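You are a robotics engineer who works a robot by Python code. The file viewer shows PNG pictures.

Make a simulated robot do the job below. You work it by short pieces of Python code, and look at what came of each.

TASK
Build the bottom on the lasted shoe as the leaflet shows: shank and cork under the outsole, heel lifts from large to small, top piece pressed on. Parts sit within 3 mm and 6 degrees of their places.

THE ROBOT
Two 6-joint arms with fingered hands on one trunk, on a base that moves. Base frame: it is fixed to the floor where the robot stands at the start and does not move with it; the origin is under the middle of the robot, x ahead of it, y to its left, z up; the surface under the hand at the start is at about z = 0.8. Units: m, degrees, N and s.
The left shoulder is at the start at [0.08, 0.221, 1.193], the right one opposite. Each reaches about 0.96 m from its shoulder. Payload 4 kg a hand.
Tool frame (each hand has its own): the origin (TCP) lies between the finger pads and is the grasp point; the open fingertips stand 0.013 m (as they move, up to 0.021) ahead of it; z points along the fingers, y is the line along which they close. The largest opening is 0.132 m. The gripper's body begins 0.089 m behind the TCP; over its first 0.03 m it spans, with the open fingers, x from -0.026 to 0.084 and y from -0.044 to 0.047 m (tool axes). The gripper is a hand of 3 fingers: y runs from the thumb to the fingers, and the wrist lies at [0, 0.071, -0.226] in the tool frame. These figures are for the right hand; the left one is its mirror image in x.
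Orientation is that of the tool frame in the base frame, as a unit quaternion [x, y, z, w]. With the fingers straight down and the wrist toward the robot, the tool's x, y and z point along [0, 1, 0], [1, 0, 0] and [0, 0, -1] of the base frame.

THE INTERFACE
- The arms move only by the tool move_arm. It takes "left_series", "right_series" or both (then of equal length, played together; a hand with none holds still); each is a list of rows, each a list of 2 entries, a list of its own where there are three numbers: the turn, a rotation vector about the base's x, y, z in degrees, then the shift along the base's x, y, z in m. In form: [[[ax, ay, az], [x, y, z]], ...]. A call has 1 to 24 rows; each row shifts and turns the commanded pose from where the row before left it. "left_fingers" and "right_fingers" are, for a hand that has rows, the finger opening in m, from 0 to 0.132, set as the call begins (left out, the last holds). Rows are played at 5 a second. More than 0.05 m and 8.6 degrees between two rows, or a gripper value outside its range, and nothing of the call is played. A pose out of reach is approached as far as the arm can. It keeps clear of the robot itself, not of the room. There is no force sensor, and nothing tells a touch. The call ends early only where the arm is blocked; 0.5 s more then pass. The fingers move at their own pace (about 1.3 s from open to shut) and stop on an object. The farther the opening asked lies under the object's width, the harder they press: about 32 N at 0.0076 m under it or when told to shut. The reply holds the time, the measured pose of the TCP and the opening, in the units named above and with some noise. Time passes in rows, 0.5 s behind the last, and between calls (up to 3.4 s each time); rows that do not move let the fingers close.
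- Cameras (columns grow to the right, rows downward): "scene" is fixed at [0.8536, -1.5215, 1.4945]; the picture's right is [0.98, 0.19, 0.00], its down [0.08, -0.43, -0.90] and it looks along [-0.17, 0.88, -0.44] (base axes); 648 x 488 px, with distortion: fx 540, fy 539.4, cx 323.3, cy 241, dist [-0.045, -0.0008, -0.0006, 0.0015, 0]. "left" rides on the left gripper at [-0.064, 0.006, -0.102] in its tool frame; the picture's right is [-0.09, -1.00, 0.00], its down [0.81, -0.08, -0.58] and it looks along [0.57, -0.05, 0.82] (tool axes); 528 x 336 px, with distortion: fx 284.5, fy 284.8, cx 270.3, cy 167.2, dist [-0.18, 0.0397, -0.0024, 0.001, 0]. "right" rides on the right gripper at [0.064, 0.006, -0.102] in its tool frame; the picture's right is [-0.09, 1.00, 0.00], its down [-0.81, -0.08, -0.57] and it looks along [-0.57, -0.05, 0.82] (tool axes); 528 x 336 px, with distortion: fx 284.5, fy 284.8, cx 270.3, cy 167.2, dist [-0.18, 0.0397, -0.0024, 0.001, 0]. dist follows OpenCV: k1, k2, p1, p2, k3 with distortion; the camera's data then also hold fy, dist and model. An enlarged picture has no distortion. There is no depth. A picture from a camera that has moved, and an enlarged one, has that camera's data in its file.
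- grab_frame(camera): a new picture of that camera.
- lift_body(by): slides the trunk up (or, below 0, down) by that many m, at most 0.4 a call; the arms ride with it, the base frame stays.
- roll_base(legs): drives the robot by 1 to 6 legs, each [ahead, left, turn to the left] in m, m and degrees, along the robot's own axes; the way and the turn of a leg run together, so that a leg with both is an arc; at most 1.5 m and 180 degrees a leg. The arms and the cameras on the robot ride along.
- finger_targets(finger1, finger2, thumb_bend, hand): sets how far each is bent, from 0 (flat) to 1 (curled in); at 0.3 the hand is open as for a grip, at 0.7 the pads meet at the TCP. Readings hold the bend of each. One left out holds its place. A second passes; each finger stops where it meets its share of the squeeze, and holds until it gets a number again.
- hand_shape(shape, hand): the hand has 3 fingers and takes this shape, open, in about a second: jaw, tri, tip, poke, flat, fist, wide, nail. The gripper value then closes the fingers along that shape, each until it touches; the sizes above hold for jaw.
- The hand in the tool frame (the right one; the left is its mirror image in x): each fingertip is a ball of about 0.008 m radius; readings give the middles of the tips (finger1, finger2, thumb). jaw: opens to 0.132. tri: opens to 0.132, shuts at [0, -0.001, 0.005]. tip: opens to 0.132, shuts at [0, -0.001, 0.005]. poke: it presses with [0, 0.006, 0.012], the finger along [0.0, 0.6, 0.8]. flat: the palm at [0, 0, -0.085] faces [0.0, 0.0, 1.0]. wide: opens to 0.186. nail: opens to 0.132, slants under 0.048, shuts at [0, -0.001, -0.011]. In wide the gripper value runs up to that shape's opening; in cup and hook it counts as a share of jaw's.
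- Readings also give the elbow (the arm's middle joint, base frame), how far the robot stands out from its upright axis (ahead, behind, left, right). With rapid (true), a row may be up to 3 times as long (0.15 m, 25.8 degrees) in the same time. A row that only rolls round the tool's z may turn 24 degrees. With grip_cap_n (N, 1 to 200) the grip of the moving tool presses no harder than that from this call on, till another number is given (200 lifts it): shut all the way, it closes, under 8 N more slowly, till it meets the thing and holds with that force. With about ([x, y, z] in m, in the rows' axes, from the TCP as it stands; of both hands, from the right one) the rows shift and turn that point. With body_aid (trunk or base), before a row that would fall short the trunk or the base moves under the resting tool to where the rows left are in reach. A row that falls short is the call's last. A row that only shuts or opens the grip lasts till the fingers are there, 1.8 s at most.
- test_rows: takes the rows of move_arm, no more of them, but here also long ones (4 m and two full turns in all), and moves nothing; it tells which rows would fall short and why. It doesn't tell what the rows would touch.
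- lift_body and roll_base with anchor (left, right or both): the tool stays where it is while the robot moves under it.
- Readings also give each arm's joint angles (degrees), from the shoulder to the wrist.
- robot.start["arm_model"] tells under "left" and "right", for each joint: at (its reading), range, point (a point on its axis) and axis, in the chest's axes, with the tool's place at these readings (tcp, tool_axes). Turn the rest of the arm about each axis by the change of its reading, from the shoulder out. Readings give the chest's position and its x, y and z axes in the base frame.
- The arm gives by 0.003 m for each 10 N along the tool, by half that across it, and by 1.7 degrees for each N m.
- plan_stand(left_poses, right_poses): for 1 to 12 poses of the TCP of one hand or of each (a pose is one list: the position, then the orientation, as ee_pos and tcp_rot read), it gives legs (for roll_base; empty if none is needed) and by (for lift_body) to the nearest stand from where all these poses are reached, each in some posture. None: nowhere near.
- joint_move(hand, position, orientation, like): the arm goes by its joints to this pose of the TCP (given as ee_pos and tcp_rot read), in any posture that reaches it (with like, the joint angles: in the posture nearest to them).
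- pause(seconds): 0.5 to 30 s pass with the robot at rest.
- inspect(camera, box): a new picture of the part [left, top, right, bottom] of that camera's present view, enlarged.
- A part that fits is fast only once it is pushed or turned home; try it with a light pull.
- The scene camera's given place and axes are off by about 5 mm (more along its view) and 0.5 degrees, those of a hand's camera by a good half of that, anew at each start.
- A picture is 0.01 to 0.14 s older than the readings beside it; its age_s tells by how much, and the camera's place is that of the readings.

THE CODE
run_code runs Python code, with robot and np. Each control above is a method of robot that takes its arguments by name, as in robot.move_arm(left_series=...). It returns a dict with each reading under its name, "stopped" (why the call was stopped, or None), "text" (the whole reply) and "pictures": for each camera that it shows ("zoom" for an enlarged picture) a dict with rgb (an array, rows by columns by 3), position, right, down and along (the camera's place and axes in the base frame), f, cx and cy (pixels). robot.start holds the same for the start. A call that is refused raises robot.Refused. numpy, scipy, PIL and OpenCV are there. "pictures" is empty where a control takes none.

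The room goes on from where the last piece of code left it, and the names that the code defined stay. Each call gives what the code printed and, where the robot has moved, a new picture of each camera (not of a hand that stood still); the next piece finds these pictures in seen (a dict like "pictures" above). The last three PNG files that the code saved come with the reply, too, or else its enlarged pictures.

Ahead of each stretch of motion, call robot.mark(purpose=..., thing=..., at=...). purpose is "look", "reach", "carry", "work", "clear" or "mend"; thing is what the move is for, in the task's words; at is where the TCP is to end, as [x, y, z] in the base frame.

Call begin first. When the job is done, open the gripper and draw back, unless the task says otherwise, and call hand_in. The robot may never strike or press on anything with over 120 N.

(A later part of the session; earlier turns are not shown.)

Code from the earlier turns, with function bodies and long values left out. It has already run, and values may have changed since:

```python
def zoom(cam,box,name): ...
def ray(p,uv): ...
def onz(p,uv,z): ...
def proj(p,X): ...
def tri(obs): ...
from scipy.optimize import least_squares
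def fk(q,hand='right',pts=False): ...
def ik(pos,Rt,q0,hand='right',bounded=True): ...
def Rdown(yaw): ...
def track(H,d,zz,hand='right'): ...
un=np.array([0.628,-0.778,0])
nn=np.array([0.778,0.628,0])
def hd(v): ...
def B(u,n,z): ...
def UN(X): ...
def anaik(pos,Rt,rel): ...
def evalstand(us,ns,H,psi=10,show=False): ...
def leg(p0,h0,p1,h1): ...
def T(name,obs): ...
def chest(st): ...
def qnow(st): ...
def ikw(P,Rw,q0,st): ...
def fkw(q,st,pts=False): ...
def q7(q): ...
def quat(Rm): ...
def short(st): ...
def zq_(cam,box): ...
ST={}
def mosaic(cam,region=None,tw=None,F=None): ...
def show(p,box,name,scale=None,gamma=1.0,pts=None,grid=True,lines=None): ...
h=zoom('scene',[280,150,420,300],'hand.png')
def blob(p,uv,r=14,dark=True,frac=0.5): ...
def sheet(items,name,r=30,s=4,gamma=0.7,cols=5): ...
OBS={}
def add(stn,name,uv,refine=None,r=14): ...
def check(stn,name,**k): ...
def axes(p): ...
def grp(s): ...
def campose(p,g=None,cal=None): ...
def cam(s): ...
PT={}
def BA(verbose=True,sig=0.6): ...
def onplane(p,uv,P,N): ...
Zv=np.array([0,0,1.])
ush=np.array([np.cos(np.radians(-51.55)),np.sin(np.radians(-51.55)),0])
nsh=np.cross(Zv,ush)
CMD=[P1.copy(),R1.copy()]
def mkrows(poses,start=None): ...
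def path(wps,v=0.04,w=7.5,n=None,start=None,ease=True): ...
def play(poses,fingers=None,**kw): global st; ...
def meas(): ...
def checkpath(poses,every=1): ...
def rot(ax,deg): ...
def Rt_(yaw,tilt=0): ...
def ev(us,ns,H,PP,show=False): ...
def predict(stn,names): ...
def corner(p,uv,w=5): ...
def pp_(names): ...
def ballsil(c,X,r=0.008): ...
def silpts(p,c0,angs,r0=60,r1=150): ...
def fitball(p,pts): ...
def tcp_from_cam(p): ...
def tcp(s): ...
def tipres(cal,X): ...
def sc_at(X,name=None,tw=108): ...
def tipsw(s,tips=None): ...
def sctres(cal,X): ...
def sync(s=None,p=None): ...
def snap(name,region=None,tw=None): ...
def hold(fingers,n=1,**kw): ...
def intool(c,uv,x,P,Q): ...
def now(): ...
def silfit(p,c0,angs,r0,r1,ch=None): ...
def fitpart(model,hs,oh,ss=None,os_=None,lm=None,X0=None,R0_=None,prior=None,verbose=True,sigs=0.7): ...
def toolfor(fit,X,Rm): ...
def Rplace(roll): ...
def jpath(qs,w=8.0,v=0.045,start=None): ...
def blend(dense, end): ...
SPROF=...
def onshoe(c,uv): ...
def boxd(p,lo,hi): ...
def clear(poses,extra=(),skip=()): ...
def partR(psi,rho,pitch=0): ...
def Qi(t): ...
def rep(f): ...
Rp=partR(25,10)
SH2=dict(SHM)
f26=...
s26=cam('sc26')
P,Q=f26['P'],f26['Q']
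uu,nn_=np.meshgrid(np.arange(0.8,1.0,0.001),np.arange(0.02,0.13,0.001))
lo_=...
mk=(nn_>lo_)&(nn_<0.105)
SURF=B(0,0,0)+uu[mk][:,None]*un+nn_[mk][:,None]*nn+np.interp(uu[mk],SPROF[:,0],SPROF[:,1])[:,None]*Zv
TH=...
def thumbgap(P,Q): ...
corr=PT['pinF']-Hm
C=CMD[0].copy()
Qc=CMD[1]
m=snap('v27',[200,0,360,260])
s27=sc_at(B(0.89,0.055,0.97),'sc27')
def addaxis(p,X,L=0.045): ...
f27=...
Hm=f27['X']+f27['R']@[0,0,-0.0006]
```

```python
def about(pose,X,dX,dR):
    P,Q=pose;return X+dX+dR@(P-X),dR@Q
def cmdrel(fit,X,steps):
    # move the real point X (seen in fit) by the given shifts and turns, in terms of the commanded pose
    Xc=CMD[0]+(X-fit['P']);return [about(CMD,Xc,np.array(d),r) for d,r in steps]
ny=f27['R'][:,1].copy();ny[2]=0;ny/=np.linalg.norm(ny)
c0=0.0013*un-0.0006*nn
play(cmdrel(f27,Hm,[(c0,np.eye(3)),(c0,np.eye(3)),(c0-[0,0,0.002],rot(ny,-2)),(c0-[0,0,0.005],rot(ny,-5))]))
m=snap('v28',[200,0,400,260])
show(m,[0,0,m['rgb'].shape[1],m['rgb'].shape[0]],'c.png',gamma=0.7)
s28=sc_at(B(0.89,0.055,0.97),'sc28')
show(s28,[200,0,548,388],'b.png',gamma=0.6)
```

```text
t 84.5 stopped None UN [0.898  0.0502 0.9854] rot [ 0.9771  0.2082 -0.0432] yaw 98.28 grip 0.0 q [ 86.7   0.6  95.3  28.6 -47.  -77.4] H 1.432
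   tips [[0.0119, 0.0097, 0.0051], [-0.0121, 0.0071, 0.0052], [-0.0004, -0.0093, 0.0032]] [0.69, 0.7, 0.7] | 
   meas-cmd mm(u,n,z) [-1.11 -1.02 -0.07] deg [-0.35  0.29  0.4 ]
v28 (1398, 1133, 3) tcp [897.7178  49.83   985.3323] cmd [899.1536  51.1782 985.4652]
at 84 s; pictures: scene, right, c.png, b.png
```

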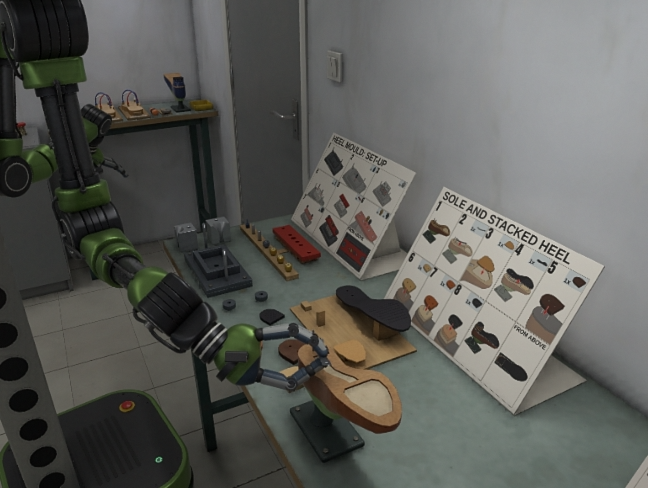

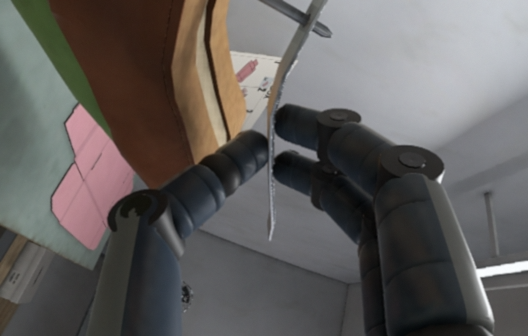

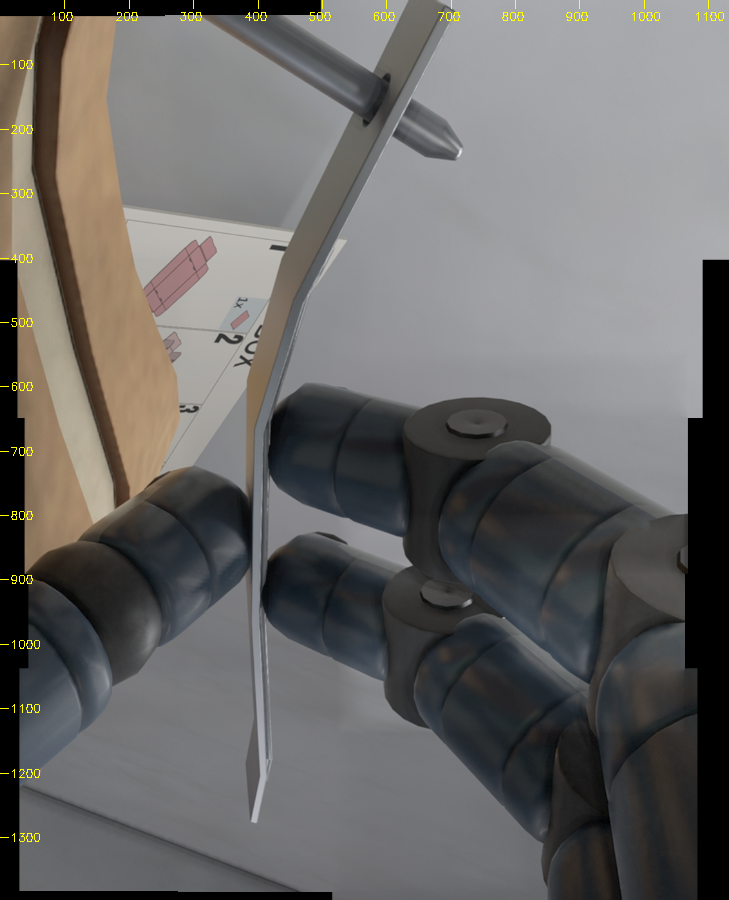

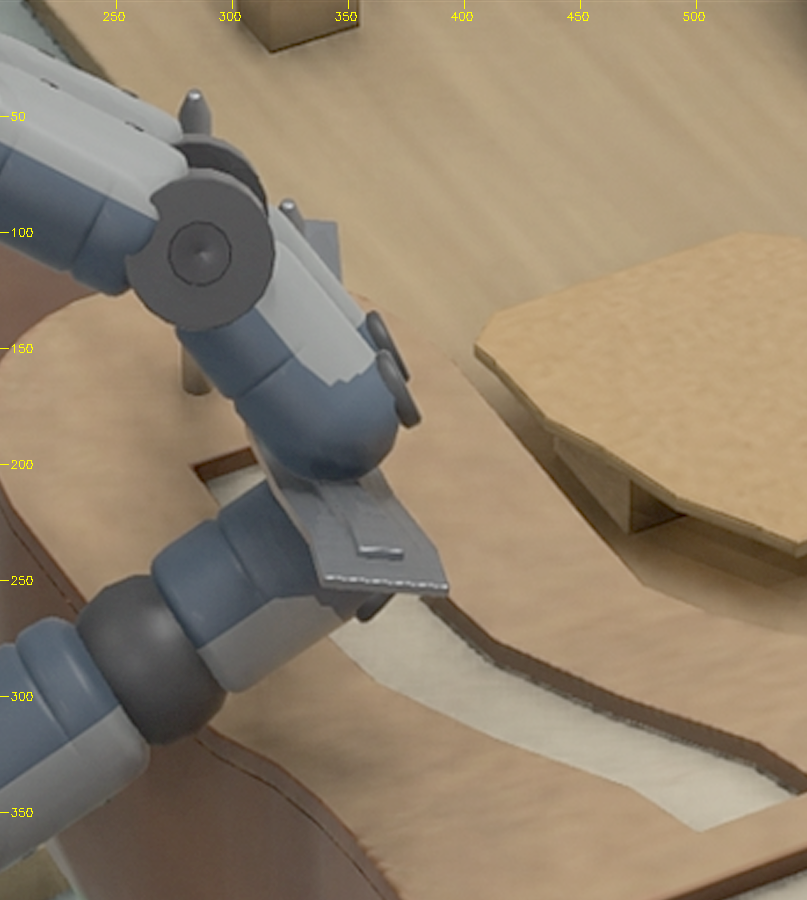

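```python
f28=fitpart(SH2,'v28',dict(uH=(585.5,154),uTb=(388,1275),Tb=(397,1277),uHb=(684,3),Hb=(699,12)),'sc28',dict(Ha=(345.5,95.5),Tb=(339.3,247.3),Ta=(392.3,252.5)),lm=dict(pinF=(715,237)),X0=PT['pinF'],R0_=Rp);rep(f28)
Hm=f28['X']+f28['R']@[0,0,-0.0006];print('hole - pin (u,n,z) mm',(Hm-PT['pinF'])@np.c_[un,nn,Zv]*1000)
for dz,a in [(0.02,-10),(0.022,-11),(0.024,-12)]:
    P,Q=about((f28['P'],f28['Q']),Hm,np.array([0,0,-dz]),rot(ny,a));print(dz,a,round(thumbgap(P,Q)*1000,1),UN(P+Q@[0,-0.0093,0.0032]),Hm[2]-dz)
```

```text
part [852.12  75.44 971.33] +- [0.17 0.1  0.11] rot(roll u,pitch n,yaw) [ -6.61  -1.28 -23.75] +- [0.62 0.07 0.23]
tcp [897.37  50.43 984.84] corr [ 0.25  0.65 -0.49] [-0.    0.03  0.01] res {'huH': [-2.8, -0.1], 'huTb': [-0.3, -0.4], 'hTb': [0.5, 0.2], 'huHb': [0.8, -0.6], 'hHb': [3.1, 0.9], 'lpinF': [-1.0, -0.2], 'sHa': [0.2, 0.7], 'sTb': [-1.3, 1.4], 'sTa': [1.1, -1.3]}
 part axes in tool [[-0.859, -0.51, 0.047], [0.072, -0.029, 0.997], [-0.507, 0.859, 0.062]]
   f1 centre in part frame [38.7  0.6 10.6]
   f2 centre in part frame [59.3 -1.1 22.7]
   th centre in part frame [56.2 -1.8  4.2]
hole - pin (u,n,z) mm [-0.1152 -0.1599 -9.8413]
0.02 -10 4.8 [0.9015 0.0514 0.9667] 0.9507306340020822
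0.022 -11 4.0 [0.9012 0.0515 0.9657] 0.9487306340020822
0.024 -12 3.1 [0.9009 0.0517 0.9646] 0.9467306340020822
at 84 s; pictures: none, as the robot has not moved
```

```python
steps=[((0.0001*un+0.0002*nn-[0,0,0.024*t]),rot(ny,-11*t)) for t in (0.12,0.3,0.5,0.7,0.88,1.0)]
play(cmdrel(f28,Hm,steps))
m=snap('v29',[170,0,400,260])
show(m,[0,0,m['rgb'].shape[1],m['rgb'].shape[0]],'c.png',gamma=0.7)
s29=sc_at(B(0.89,0.055,0.96),'sc29')
show(s29,[150,0,600,400],'b.png',gamma=0.6)
```

```text
t 86.0 stopped None UN [0.8948 0.052  0.9717] rot [ 0.9789  0.2024 -0.0282] yaw 100.03 grip 0.0 q [ 85.3  -1.1  92.7  28.4 -34.9 -85.7] H 1.432
   tips [[0.0119, 0.0097, 0.0051], [-0.0121, 0.0071, 0.0052], [-0.0004, -0.0093, 0.0032]] [0.69, 0.7, 0.7] | 
   meas-cmd mm(u,n,z) [-1.13 -0.81  0.68] deg [-0.3   0.16  0.37]
v29 (1398, 1304, 3) tcp [894.9953  52.6408 970.843 ] cmd [895.9176  52.8288 971.0238]
at 86 s; pictures: scene, right, c.png, b.png
```

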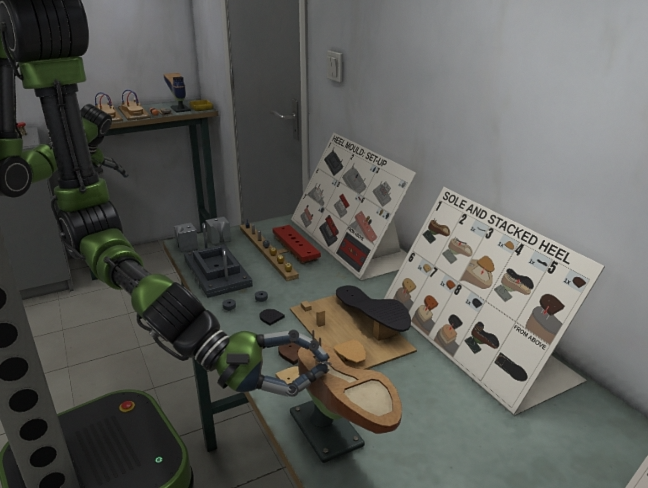

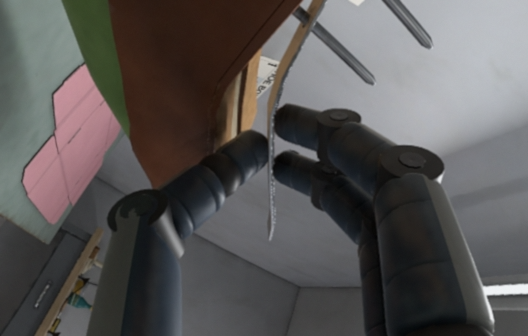

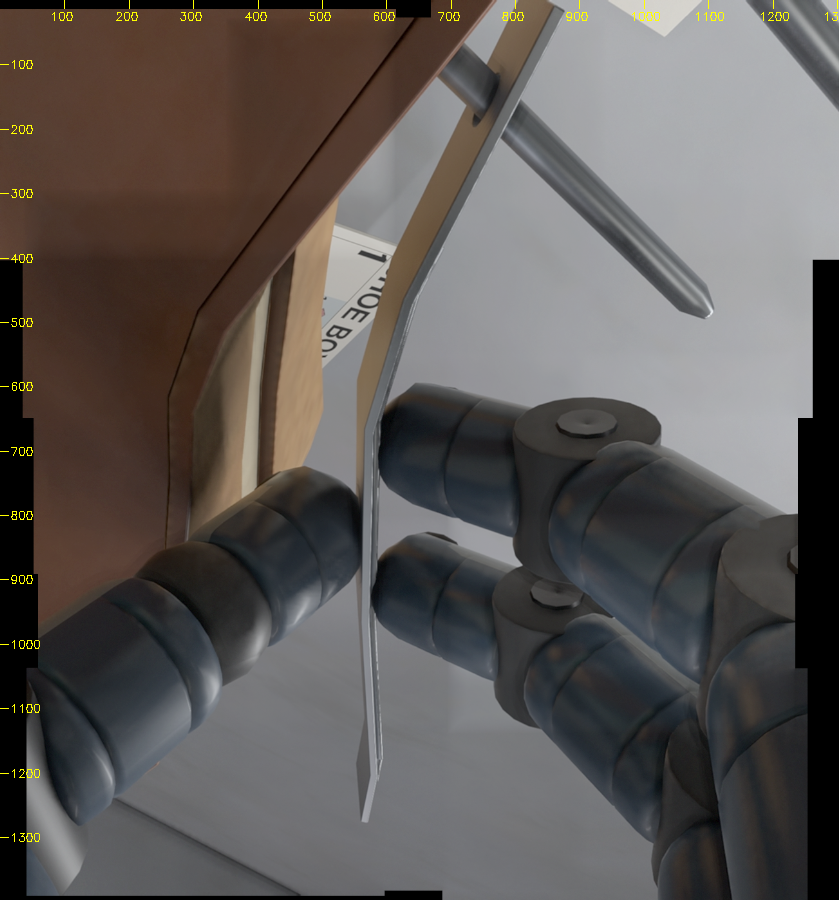

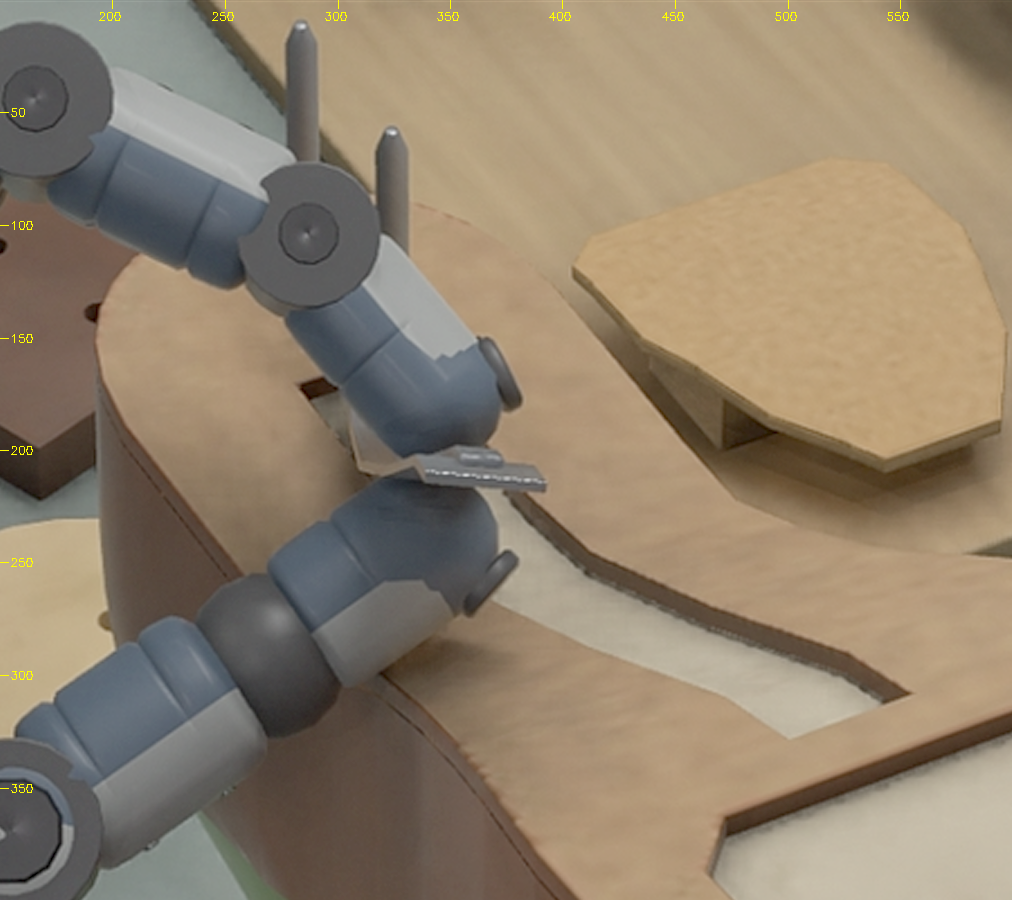

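```python
st=robot.finger_targets(finger1=0.42,finger2=0.42,hand='right');short(st)
s30=sc_at(B(0.89,0.055,0.96),'sc30')
show(s30,[150,0,600,400],'b.png',gamma=0.6)
Tt=np.array([0,-0.0093,0.0032]);Tc=CMD[0]+CMD[1]@Tt
ax=rot(Zv,-12)@rot(nsh,-25)@ush
def rollpose(a,d=(0,0,0)): return about(CMD,Tc,np.array(d,float),rot(ax,-a))
pp=[rollpose(a,0.006*nn*min(1,a/45)+[0,0,0.001*min(1,a/15)]) for a in np.arange(7.5,91,7.5)]
checkpath(pp)
for P,Q in pp: print((Q[:,2]@np.c_[un,nn,Zv]).round(2),round(thumbgap(P-0.001*un,Q)*1000,1),[(UN(P+Q@np.array(t))*1000).round(0).tolist() for t in st['right_fingertips'][:2]])
```

```text
t 87.4 stopped None UN [0.8948 0.0522 0.9719] rot [ 0.9786  0.2037 -0.0278] yaw 100.14 grip 0.0134 q [ 85.2  -1.1  92.7  28.4 -34.9 -85.7] H 1.432
   tips [[0.012, 0.0158, 0.0069], [-0.0117, 0.0141, 0.0066], [-0.0001, -0.0103, 0.0045]] [0.64, 0.66, 0.7] | 
0 [0.8961 0.055  0.9716] [ 82.  -2.  97.  10. -39. -71.] err 0.0 margin 25.5
1 [0.8964 0.0572 0.972 ] [ 78.  -1. 100.  -3. -46. -62.] err 0.0 margin 28.9
2 [0.8968 0.0593 0.9718] [ 75.  -0. 102. -14. -54. -56.] err 0.0 margin 32.5
3 [0.8972 0.0614 0.9715] [ 71.   1. 103. -22. -62. -52.] err 0.0 margin 36.1
4 [0.8976 0.0634 0.971 ] [ 67.   4. 103. -30. -70. -50.] err 0.0 margin 39.7
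5 [0.8981 0.0653 0.9704] [ 64.   7. 101. -36. -77. -50.] err 0.0 margin 37.7
6 [0.8986 0.0661 0.9697] [ 61.  10.  98. -43. -84. -50.] err 0.0 margin 30.7
7 [0.8992 0.0668 0.9689] [ 59.  13.  94. -48. -91. -50.] err 0.0 margin 24.4
8 [0.8997 0.0674 0.968 ] [ 57.  17.  89. -54. -96. -51.] err 0.0 margin 18.9
9 [0.9003 0.0678 0.967 ] [  55.   21.   82.  -59. -101.  -51.] err 0.0 margin 14.0
10 [0.9008 0.0681 0.966 ] [  53.   25.   75.  -63. -105.  -51.] err 0.0 margin 9.6
11 [0.9014 0.0682 0.9649] [  52.   30.   65.  -67. -109.  -51.] err 0.0 margin 5.7
[ 0.51  0.85 -0.14] 2.9 [[883.0, 71.0, 973.0], [899.0, 64.0, 989.0]]
[ 0.55  0.8  -0.24] 3.5 [[884.0, 74.0, 972.0], [900.0, 68.0, 988.0]]
[ 0.58  0.73 -0.35] 3.9 [[885.0, 77.0, 970.0], [902.0, 71.0, 986.0]]
[ 0.61  0.65 -0.44] 3.9 [[887.0, 79.0, 968.0], [903.0, 75.0, 984.0]]
[ 0.63  0.56 -0.53] 3.4 [[888.0, 81.0, 965.0], [905.0, 78.0, 982.0]]
[ 0.65  0.46 -0.61] 3.2 [[889.0, 83.0, 963.0], [906.0, 80.0, 980.0]]
[ 0.65  0.35 -0.67] 3.1 [[891.0, 83.0, 960.0], [908.0, 82.0, 977.0]]
[ 0.65  0.23 -0.72] 3.2 [[892.0, 83.0, 958.0], [909.0, 83.0, 974.0]]
[ 0.64  0.11 -0.76] 3.5 [[893.0, 83.0, 955.0], [911.0, 83.0, 971.0]]
[ 0.63 -0.01 -0.78] 4.0 [[894.0, 82.0, 953.0], [912.0, 83.0, 968.0]]
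[ 0.6  -0.14 -0.79] 4.7 [[895.0, 81.0, 950.0], [914.0, 83.0, 965.0]]
[ 0.57 -0.26 -0.78] 5.5 [[896.0, 79.0, 948.0], [915.0, 82.0, 962.0]]
at 87 s; pictures: scene, right, b.png
```

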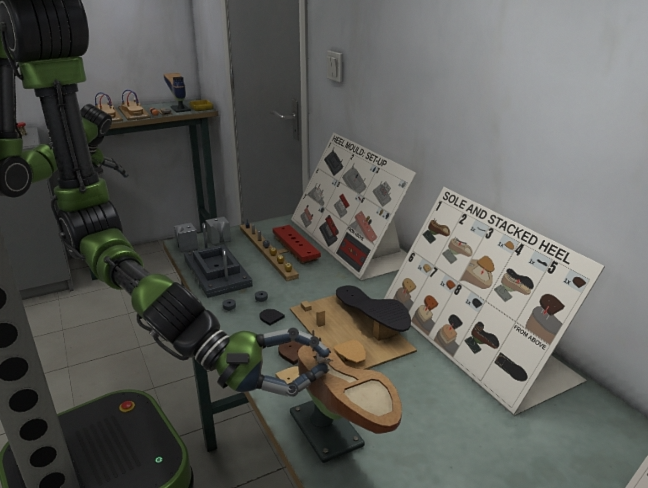

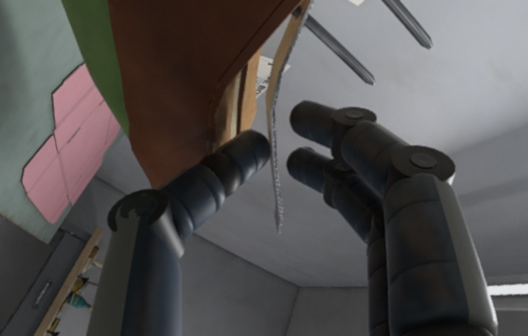

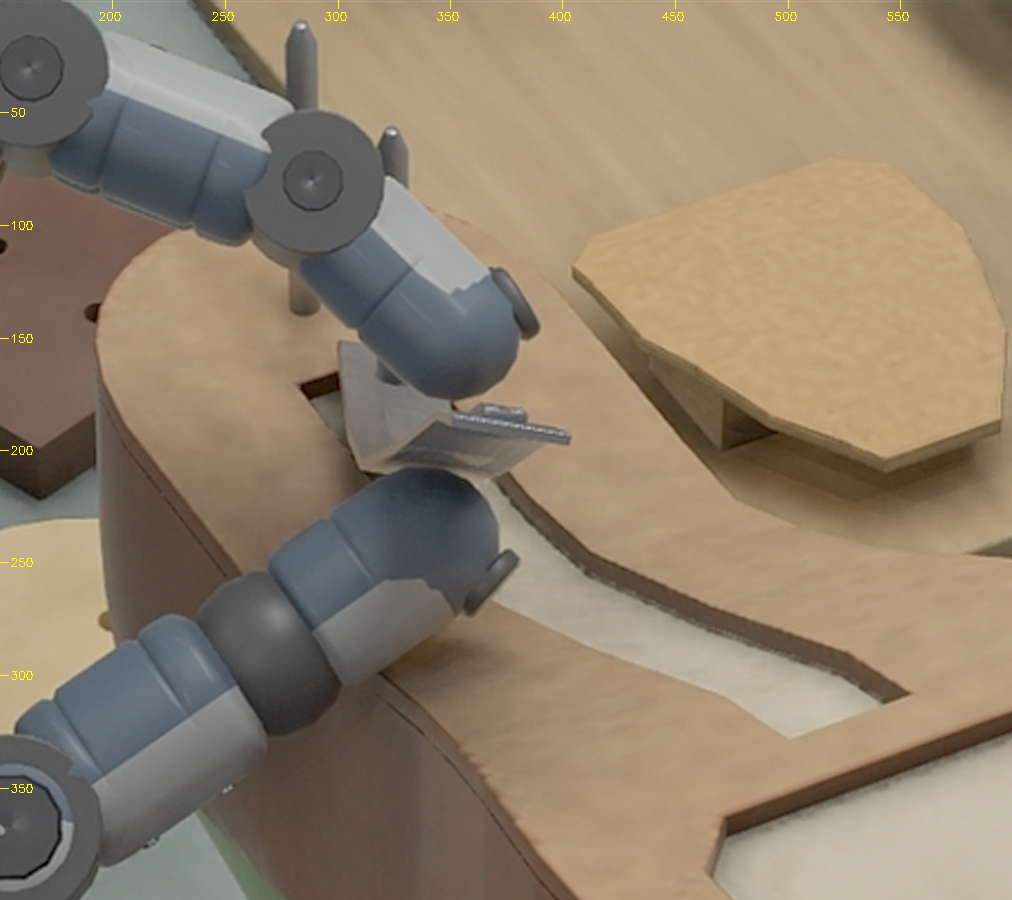

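```python
def rollpose2(a):
    P,Q=about(CMD,Tc,0.006*nn*min(1,a/45)+np.array([0,0,0.0005*min(1,a/15)]),rot(ax,-a)@rot(CMD[1][:,2],0))
    return about((P,Q),P+Q@Tt,np.zeros(3),rot(nsh,11*min(1,a/45)))
pp=[rollpose2(a) for a in (0,0,4,10,17,24,31,38,45)]
for P,Q in pp: print((Q[:,2]@np.c_[un,nn,Zv]).round(2),(Q[:,0]@np.c_[un,nn,Zv]).round(2),round(thumbgap(P-0.001*un,Q)*1000,1))
PP2=[rollpose2(a) for a in (52,59,66,73,80)]
play(pp,grip_cap_n=200)
s30=sc_at(B(0.89,0.055,0.96),'sc31')
show(s30,[150,0,600,400],'b.png',gamma=0.6)
```

```text
[ 0.46  0.89 -0.02] [-0.64  0.32 -0.7 ] 2.4
[ 0.46  0.89 -0.02] [-0.64  0.32 -0.7 ] 2.4
[ 0.49  0.87 -0.09] [-0.65  0.29 -0.7 ] 2.5
[ 0.52  0.83 -0.19] [-0.67  0.25 -0.69] 2.8
[ 0.54  0.78 -0.31] [-0.7   0.21 -0.68] 3.2
[ 0.55  0.72 -0.43] [-0.73  0.16 -0.67] 3.7
[ 0.55  0.64 -0.53] [-0.76  0.12 -0.64] 3.4
[ 0.54  0.56 -0.63] [-0.79  0.07 -0.61] 3.1
[ 0.52  0.46 -0.72] [-0.82  0.03 -0.57] 2.9
t 90.0 stopped None UN [0.8982 0.0651 0.9699] rot [ 0.684  -0.113  -0.7207] yaw 54.35 grip 0.0489 q [ 67.   11.8  99.4 -28.6 -87.7 -57.2] H 1.432
   tips [[0.0116, 0.0525, 0.0063], [-0.0119, 0.0534, 0.0068], [-0.0001, -0.0091, 0.004]] [0.42, 0.42, 0.7] | 
   meas-cmd mm(u,n,z) [-1.02 -0.17 -0.88] deg [-0.22  0.12  0.21]
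at 90 s; pictures: scene, right, b.png
```

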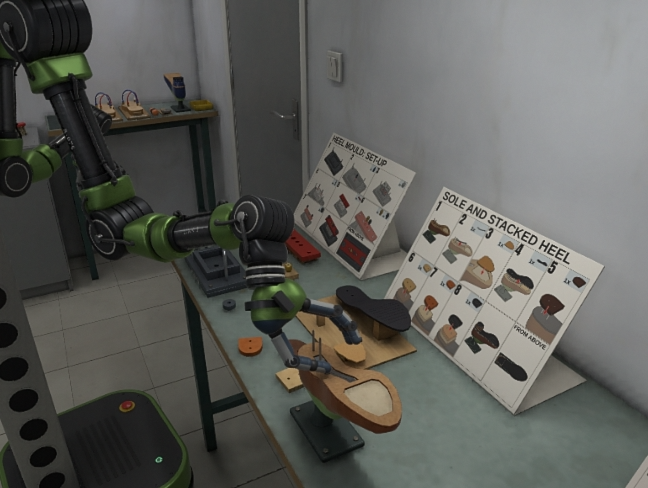

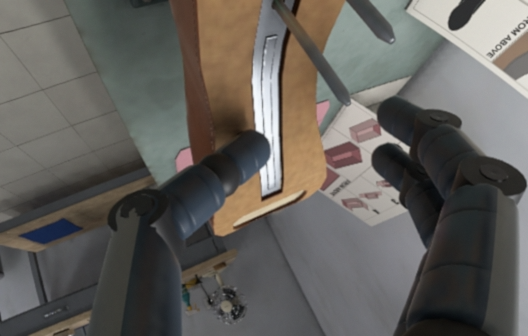

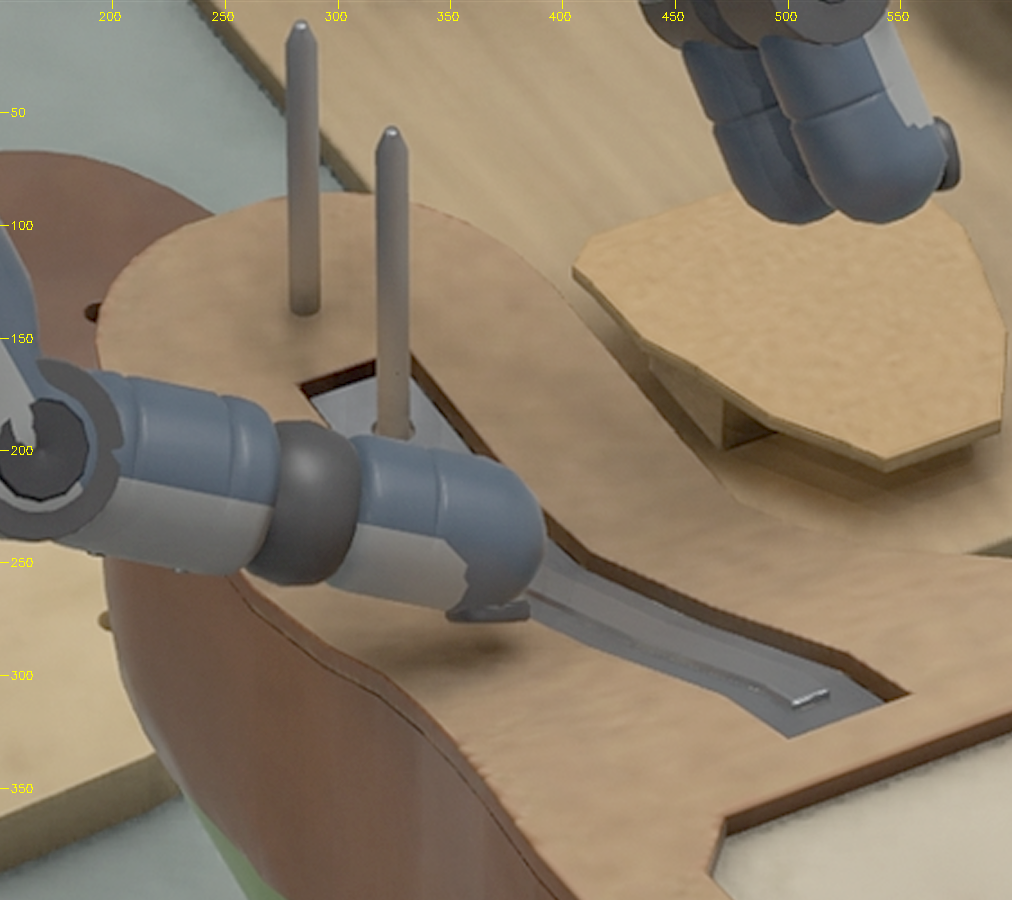

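```python
m=snap('v31',[200,0,340,220])
show(m,[0,0,m['rgb'].shape[1],m['rgb'].shape[0]],'c.png',gamma=0.8)
s26=cam('sc26');P,Q=f26['P'],f26['Q']
print('closed: DIP',intool(s26,(286,113),-0.023,P,Q),'PIP',intool(s26,(158,51),-0.023,P,Q),'th knuckle',intool(s26,(148,372),-0.012,P,Q))
P,Q=tcp('v2');hz=dict(h,cam='scene');pos,Rc=campose(hz);hz=dict(hz,position=pos,right=Rc[:,0],down=Rc[:,1],along=Rc[:,2])
print('open: DIP',intool(hz,(220,374),0.023,P,Q),'PIP',intool(hz,(235,296),0.023,P,Q),'MCP',intool(hz,(273,187),0.012,P,Q),'th IP',intool(hz,(467,302),0,P,Q),'th kn',intool(hz,(455,237),0.012,P,Q),'th base',intool(hz,(385,170),0,P,Q))
c=cam('v3')
for uv in [(440,320),(480,370),(545,460),(590,570),(612,690),(615,800)]: print('sole edge',(UN(onz(c,uv,0.865))*1000).round(1))
pp_(['ck%d'%i for i in range(10)]+['rk5','rk6','rk7'])
show(ST['sc0'],[620,360,840,530],'a.png',gamma=0.7)
for yaw in (38.5,218.5):
    for nm,X in [('pick',B(0.72,0.2085,0.827)),('hi',B(0.72,0.2,0.93)),('hi2',B(0.85,0.13,1.02)),('place',B(0.987,0.076,0.99)),('hover',B(0.987,0.076,1.02))]:
        q,e=ikw(X,Rdown(yaw),np.array([60,20,80,-30,-90,-50.] if yaw<100 else [60,20,80,30,-60,120.]),st);print(yaw,nm,q.round(0),round(e,4))
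```

```text
v31 (1151, 788, 3) tcp [897.6171  65.3864 969.4972] cmd [899.1791  65.2764 970.7814]
closed: DIP [-23.      23.8956  -8.9827] PIP [-23.      37.9038 -40.1695] th knuckle [-12.     -40.7786 -40.2647]
open: DIP [ 23.      71.0508 -17.3103] PIP [ 23.      59.5819 -48.8233] MCP [ 12.      30.1811 -88.9303] th IP [  0.     -69.4632 -14.4437] th kn [ 12.     -58.6111 -49.2303] th base [  0.     -32.8398 -83.774 ]
sole edge [738.2 290.2 865. ]
sole edge [729.1 284.4 865. ]
sole edge [712.8 275.  865. ]
sole edge [693.  269.6 865. ]
sole edge [671.4 268.6 865. ]
sole edge [651.2 270.9 865. ]
ck0 [763.  221.5 819.1] [0.4 0.4 0.6]
ck1 [762.7 201.9 819.4] [0.4 0.3 0.5]
ck2 [749.  190.4 821.8] [0.4 0.3 0.5]
ck3 [727.2 181.5 823.7] [0.3 0.3 0.5]
ck4 [707.2 180.8 823.9] [0.3 0.3 0.5]
ck5 [701.7 186.9 823.7] [0.3 0.3 0.5]
ck6 [701.8 228.8 823.3] [0.3 0.4 0.5]
ck7 [707.6 235.3 823.8] [0.4 0.4 0.5]
ck8 [727.2 236.7 824.8] [0.4 0.4 0.5]
ck9 [748.9 230.9 822.6] [0.4 0.4 0.6]
rk5 [968.3  54.2 976.3] [0.4 0.4 0.5]
rk6 [968.5  98.8 976.3] [0.4 0.4 0.5]
rk7 [975.8 105.6 977.2] [0.5 0.4 0.5]
38.5 pick [  43.   41.   35.  -22. -109.  -34.] 0.0
38.5 hi [  43.   59.   12.  -23. -115.  -36.] 0.2255
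38.5 hi2 [  57.   72.    2.  -30. -111.  -49.] 0.22
38.5 place [ 68.  67.  12. -34. -99. -58.] 0.0406
38.5 hover [  68.   69.   12.  -34. -102.  -59.] 0.0136
218.5 pick [ 52.  16.  75.  29. -63. 130.] 0.0
218.5 hi [ 53.  16.  92.  27. -78. 138.] 0.0
218.5 hi2 [ 68.  29.  88.  33. -93. 130.] 0.0
218.5 place [ 79.  46.  54.  37. -84. 112.] 0.0
218.5 hover [ 79.  46.  58.  37. -88. 115.] 0.0
at 90 s; pictures: c.png, a.png
```

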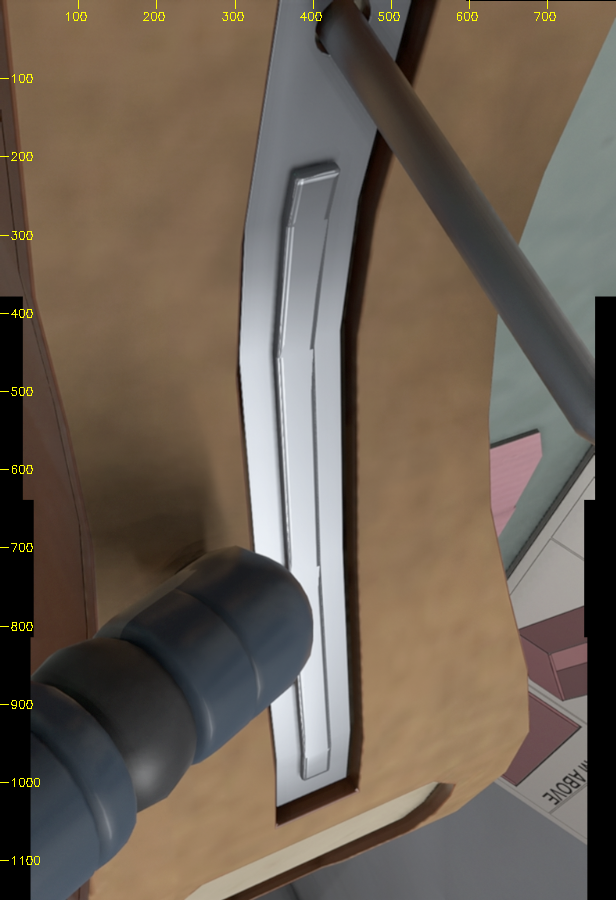

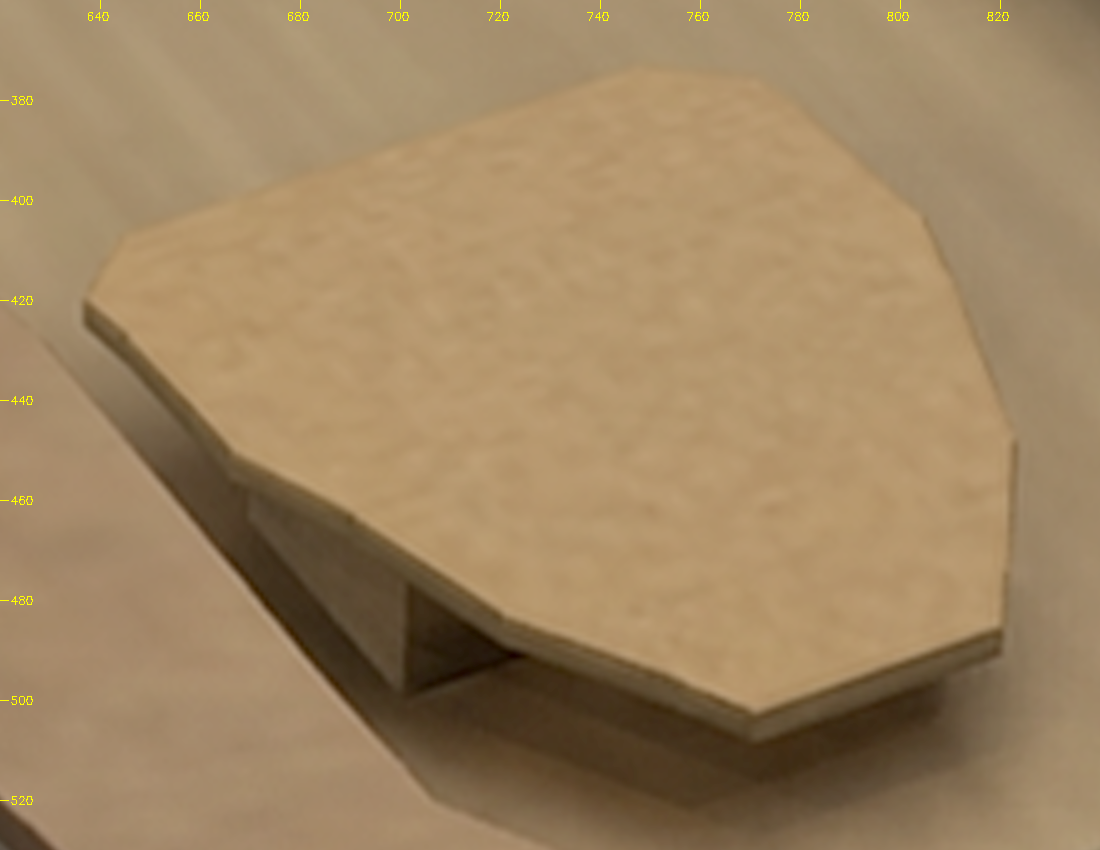

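```python
robot.mark(purpose='clear',thing='shank',at=B(0.89,0.10,1.05).tolist())
Qa=rot(ax,-12)@CMD[1]
pp=path([(CMD[0]+[0,0,0.02]-0.004*un,CMD[1]),(B(0.89,0.10,1.05),Qa)],v=0.025);checkpath(pp,2)
play(pp[:2]+[],)if False else None
play(pp,fingers=0.066)
m=snap('v32',[170,20,400,280])
show(m,[0,0,m['rgb'].shape[1],m['rgb'].shape[0]],'c.png',gamma=0.8)
```

```text
0 [0.8969 0.0647 0.9813] [ 67.  12. 101. -29. -89. -57.] err 0.0 margin 25.6
2 [0.8915 0.0733 1.0166] [ 63.  16. 103. -34. -99. -59.] err 0.0 margin 16.3
4 [0.8897 0.0942 1.0448] [  59.   22.   99.  -40. -107.  -60.] err 0.0 margin 8.4
5 [0.8897 0.1    1.05  ] [  58.   23.   98.  -42. -108.  -60.] err 0.0 margin 7.0
t 92.2 stopped None UN [0.8882 0.0991 1.0502] rot [ 0.536  -0.2282 -0.8128] yaw 47.85 grip 0.0661 q [  58.8   23.4   98.3  -41.4 -108.   -61. ] H 1.4325
   tips [[0.0118, 0.0413, 0.0052], [-0.0119, 0.0426, 0.0051], [-0.0004, -0.0422, 0.0045]] [0.5, 0.5, 0.5] | 
   meas-cmd mm(u,n,z) [-1.5  -0.87  0.2 ] deg [-0.22  0.44  0.32]
v32 (1388, 1268, 3) tcp [ 889.7767  101.2975 1049.3626] cmd [ 889.7045   99.9668 1050.    ]
at 92 s; pictures: scene, right, c.png
```

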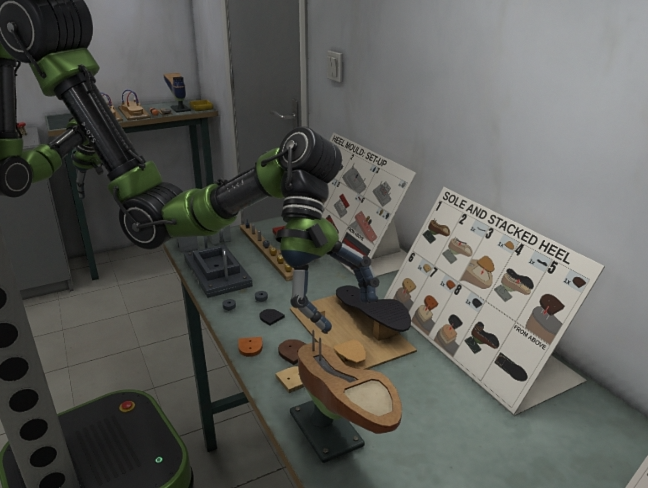

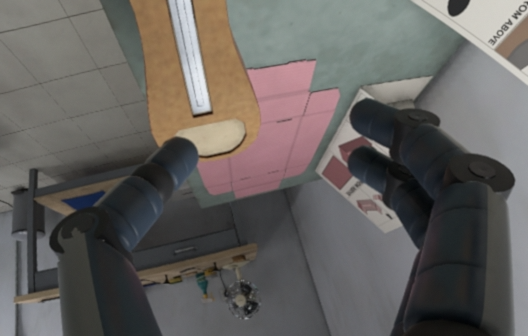

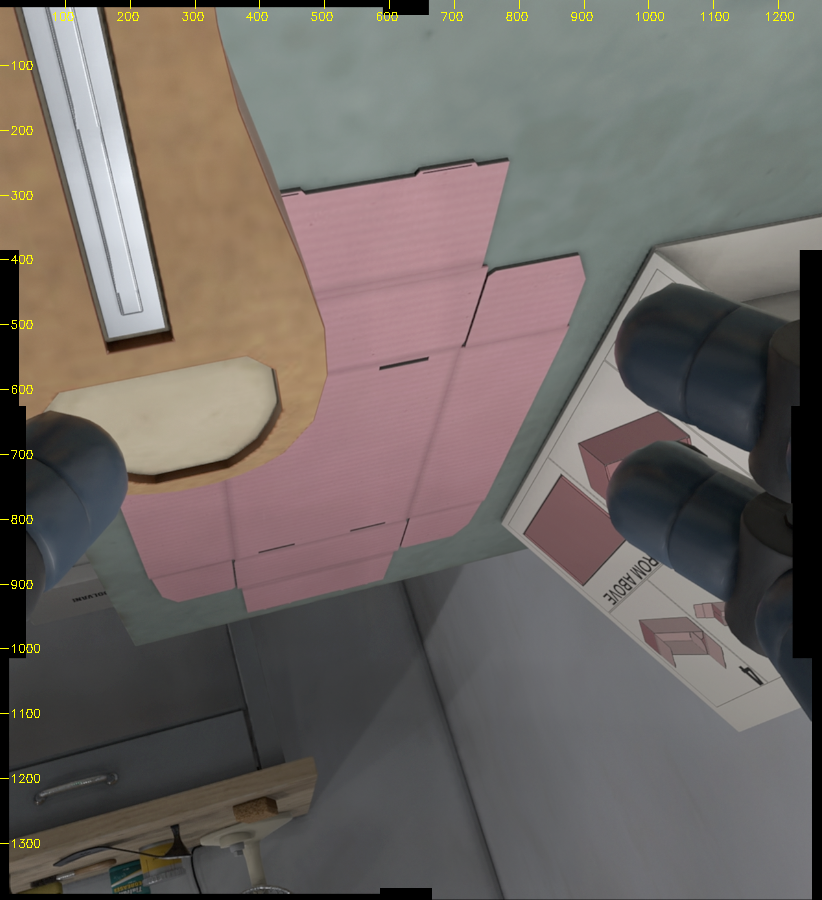

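```python
show(ST['v32'],[50,490,520,780],'a.png',gamma=0.8,scale=2.4)
```

```text
at 92 s; pictures: a.png
```

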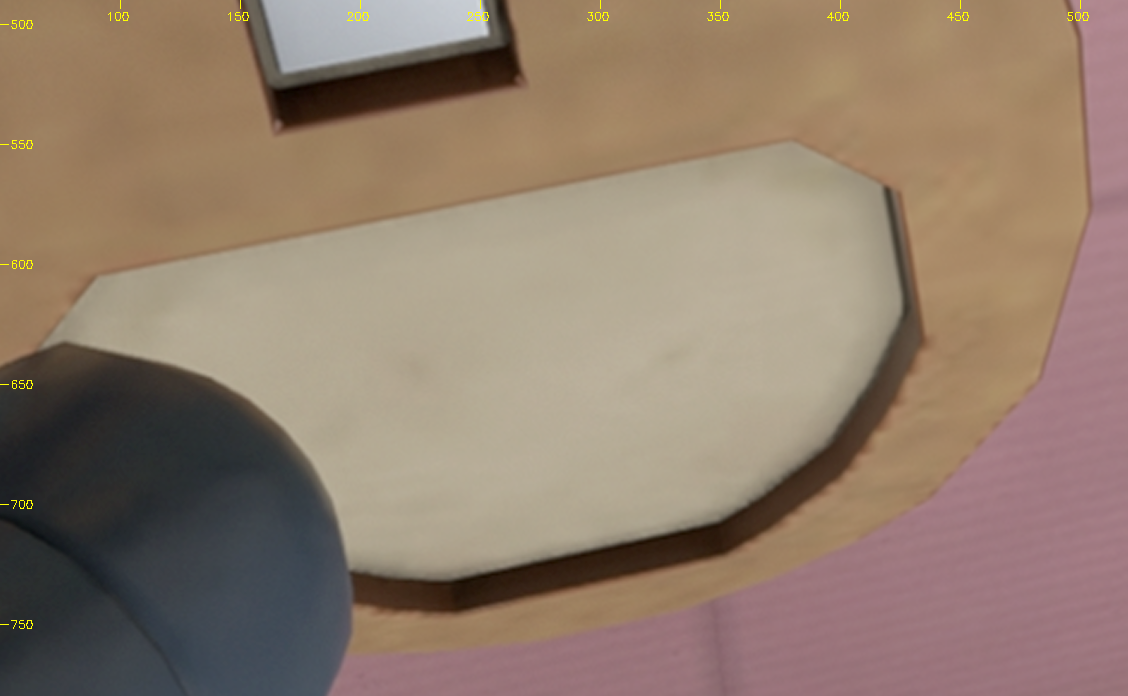

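```python
for n,uv in dict(slTb=(163.8,545.5),slTa=(268.5,525.3),rk5=(90.5,604.2),rk6=(380,548),rk7=(425.5,570),rk8=(435.5,633),rk9=(399,690),rk0=(351.5,720.7),rk1=(239.5,744.3)).items(): add('v32',n,uv)
sd=BA();pp_(['rk%d'%i for i in (5,6,7,8,9,0,1)])
CK=np.array([PT['ck%d'%i] for i in range(10)]);sc=cam('sc0')
RK=np.array([PT['rk%d'%i] if 'rk%d'%i in PT else onz(sc,OBS['rk%d'%i]['sc0'],PT['rk%d'%{2:9,3:8,4:7}[i]][2]) for i in range(10)])
print(((UN(RK)-UN(CK))*1000).round(1))
def edgegaps(A,Bq):
    # distance of each edge's middle of A inside the same edge of Bq
    out=[]
    for i in range(10):
        j=(i+1)%10;d=(Bq[j]-Bq[i])[:2];nrm=np.array([d[1],-d[0]])/np.linalg.norm(d)
        if nrm@(Bq[i][:2]-Bq[:,:2].mean(0))<0: nrm=-nrm
        out+=[nrm@(Bq[i]-A[i])[:2],nrm@(Bq[j]-A[j])[:2]]
    return np.array(out)
cc=CK.mean(0)
def mv(x): return (CK-cc)@rot(Zv,x[2]*1000).T+cc+[x[0],x[1],0]
s=least_squares(lambda x:edgegaps(mv(x),RK)-x[3],np.r_[(RK-CK).mean(0)[:2],0,0.0014],x_scale=1e-3)
print('shift',np.r_[s.x[:2],0]@np.c_[un,nn]*1000,'turn',s.x[2]*1000,'gap',s.x[3]*1000,(edgegaps(mv(s.x),RK)*1000).round(1))
CKT=mv(s.x);CKT[:,2]+=(RK-CK)[:,2].mean()-0.0005
Gck=B(0.7195,0.2088,0.8230)
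Rck=rot(ush,0)@Rdown(218.5)
prec=Gck+[0,0,0.085]
q0=qnow(st).astype(float);q1,e=ikw(prec,Rck,np.array([53,16,90,27,-76,137.]),st);print(q1,e)
dense=[fkw(q0+(q1-q0)*t,st) for t in np.linspace(0,1,15)]
print([(UN(p)*1000).round(0).tolist() for p,_ in dense])
HSo=[((0,-0.042,0.004),.011),((0,-0.047,-0.015),.011),((0,-0.05,-0.045),.014),((0.012,.042,.005),.011),((-0.012,.042,.005),.011),((0.012,.05,-.045),.014),((-0.012,.05,-.045),.014)]
print(clear(dense,HSo))
```

```text
cost 46.2 n 194
mount [-0.72 -0.49  0.43  0.02 -0.04 -0.09] +- [0.26 0.28 0.33 0.07 0.06 0.08]
scene [ 2.23 -3.24 -3.41 -0.51  0.    0.1 ] +- [1.   1.11 1.37 0.06 0.06 0.08]
  v0 [-0.   -0.25  0.09 -0.1  -0.02 -0.06]
  v1 [-0.15  0.33 -0.06  0.13  0.05  0.01]
  v2 [ 0.52 -0.16 -0.1   0.02  0.02 -0.08]
  v26 [-0.21 -0.11  0.95 -0.01 -0.03 -0.01]
  v3 [ 0.12 -0.36 -0.35  0.   -0.04  0.11]
  v32 [-0.5  -0.08 -0.21 -0.03  0.04  0.04]
  v4 [ 0.09  0.21 -0.09  0.05 -0.09 -0.04]
  v5 [ 0.41  0.09 -0.36 -0.02 -0.07  0.04]
  v7 [ 0.11  0.16 -0.4  -0.    0.06  0.02]
  v8 [-0.42  0.13  0.61  0.01  0.06 -0.01]
   sc0 40 rms 0.47 worst topB 0.9
   sc8 4 rms 0.29 worst s2Ha 0.5
   v0 6 rms 0.27 worst topB 0.4
   v1a 4 rms 0.41 worst slTb 0.7
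   v1b 3 rms 0.44 worst tanA 0.5
   v2 38 rms 0.51 worst shHa 1.2
   v26 3 rms 0.28 worst slTa 0.3
   v3 26 rms 0.46 worst shHb 0.8
   v32 9 rms 0.37 worst rk7 0.7
   v4 10 rms 0.49 worst shH 1.3
   v5 4 rms 0.53 worst bdC 0.7
   v7 16 rms 0.38 worst slTa 0.7
   v8 4 rms 0.28 worst bdC 0.5
rk5 [968.4  54.4 976.4] [0.4 0.4 0.4]
rk6 [968.7  99.  976.4] [0.4 0.3 0.4]
rk7 [976.  105.8 977.4] [0.4 0.4 0.4]
rk8 [995.9 107.3 978. ] [0.4 0.4 0.4]
rk9 [1018.6  100.8  975.7] [0.5 0.4 0.4]
rk0 [1033.2   91.6  972.6] [0.5 0.5 0.5]
rk1 [1033.2   69.3  972.4] [0.5 0.5 0.5]
[[ 270.2 -130.1  153.5]
 [ 270.3 -132.7  153. ]
 [ 268.9 -133.1  153.9]
 [ 268.5 -133.3  154.3]
 [ 268.3 -132.9  153.4]
 [ 266.7 -132.7  152.7]
 [ 266.8 -130.   153.1]
 [ 268.3 -129.6  153.6]
 [ 268.6 -129.5  153.2]
 [ 269.6 -130.2  153.1]]
shift [ 268.5114 -131.381 ] turn -0.22656836742020198 gap 1.7594666970080215 [1.6 1.9 2.1 1.5 1.7 1.8 1.9 1.6 1.2 2.2 1.7 1.8 2.2 1.4 1.7 1.9 1.8 1.5 1.6 2. ]
[ 52.3587  16.9062  87.6362  26.8864 -74.6729 136.9695] 2.323765828893049e-11
[[890.0, 98.0, 1051.0], [900.0, 120.0, 1052.0], [908.0, 137.0, 1053.0], [913.0, 150.0, 1053.0], [916.0, 158.0, 1051.0], [916.0, 162.0, 1046.0], [913.0, 164.0, 1037.0], [906.0, 164.0, 1025.0], [894.0, 163.0, 1008.0], [877.0, 163.0, 988.0], [855.0, 166.0, 967.0], [827.0, 171.0, 947.0], [795.0, 180.0, 929.0], [758.0, 193.0, 915.0], [719.0, 209.0, 908.0]]
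{'bench': (0.092, 14, (-0.012, 0.042, 0.005)), 'heel': (0.016, 11, (-0.012, 0.042, 0.005)), 'waist': (0.024, 10, (-0.012, 0.042, 0.005)), 'fore': (0.025, 9, (-0.012, 0.042, 0.005)), 'pins': (0.039, 11, (-0.012, 0.05, -0.045)), 'post': (0.109, 14, (-0.012, 0.008, 0.005)), 'sole': (0.024, 14, (0, -0.042, 0.004)), 'pegs': (0.319, 14, (-0.012, 0.008, 0.005)), 'mould': (0.327, 14, (-0.012, 0.042, 0.005))}
at 92 s; pictures: none, as the robot has not moved
```

```python
Gck=B(0.7195,0.2088,0.8230)
Rck=rot(ush,1.5)@Rdown(218.5);print('thumb side dz mm',(Rck@[0,-0.037,0])[2]*1000)
if (Rck@[0,-0.037,0])[2]>0: Rck=rot(ush,-1.5)@Rdown(218.5)
hi=Gck+[0,0,0.15]
q1,e=ikw(hi,Rck,q1,st)
dense=[fkw(q0+(q1-q0)*t,st) for t in np.linspace(0,1,15)];print(clear(dense,HSo))
robot.mark(purpose='reach',thing='cork',at=(Gck+[0,0,0.004]).tolist())
st=robot.joint_move(hand='right',position=hi.tolist(),orientation=quat(Rck),like=q7(q1));short(st)
CMD[0],CMD[1]=hi.copy(),Rck.copy()
play(path([(Gck+[0,0,0.028],Rck)],v=0.035))
m=snap('v33',[150,0,400,260])
show(m,[0,0,m['rgb'].shape[1],m['rgb'].shape[0]],'c.png',gamma=0.8)
s33=sc_at(B(0.72,0.208,0.845),'sc33')
show(s33,[0,0,648,488],'b.png',gamma=0.7)
```

```text
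thumb side dz mm 0.9685467185959368
{'bench': (0.156, 13, (0, -0.042, 0.004)), 'heel': (0.043, 12, (-0.012, 0.042, 0.005)), 'waist': (0.06, 11, (-0.012, 0.042, 0.005)), 'fore': (0.046, 4, (0, -0.042, 0.004)), 'pins': (0.042, 11, (-0.012, 0.042, 0.005)), 'post': (0.154, 14, (-0.012, 0.008, 0.005)), 'sole': (0.087, 14, (0, -0.042, 0.004)), 'pegs': (0.339, 14, (-0.012, 0.008, 0.005)), 'mould': (0.334, 14, (-0.012, 0.042, 0.005))}
t 96.6 stopped None UN [0.72   0.2086 0.9732] rot [-0.0267 -0.0138 -0.9995] yaw 218.41 grip 0.0661 q [ 52.1  19.9  95.   25.  -85.1 142.1] H 1.4325
   tips [[0.0118, 0.0413, 0.0052], [-0.0119, 0.0426, 0.0051], [-0.0004, -0.0422, 0.0045]] [0.5, 0.5, 0.5] | 
t 98.0 stopped None UN [0.7199 0.2076 0.8516] rot [-0.0267 -0.0138 -0.9995] yaw 218.41 grip 0.0661 q [ 52.1  16.9  78.7  27.  -67.8 133.6] H 1.4325
   tips [[0.0118, 0.0413, 0.0052], [-0.0119, 0.0426, 0.0051], [-0.0004, -0.0422, 0.0045]] [0.5, 0.5, 0.5] | 
   meas-cmd mm(u,n,z) [ 0.67 -1.17  0.6 ] deg [-0.18  0.33 -0.1 ]
v33 (1398, 1421, 3) tcp [718.4682 208.3436 851.3155] cmd [719.2611 208.7307 851.    ]
at 98 s; pictures: scene, right, c.png, b.png
```

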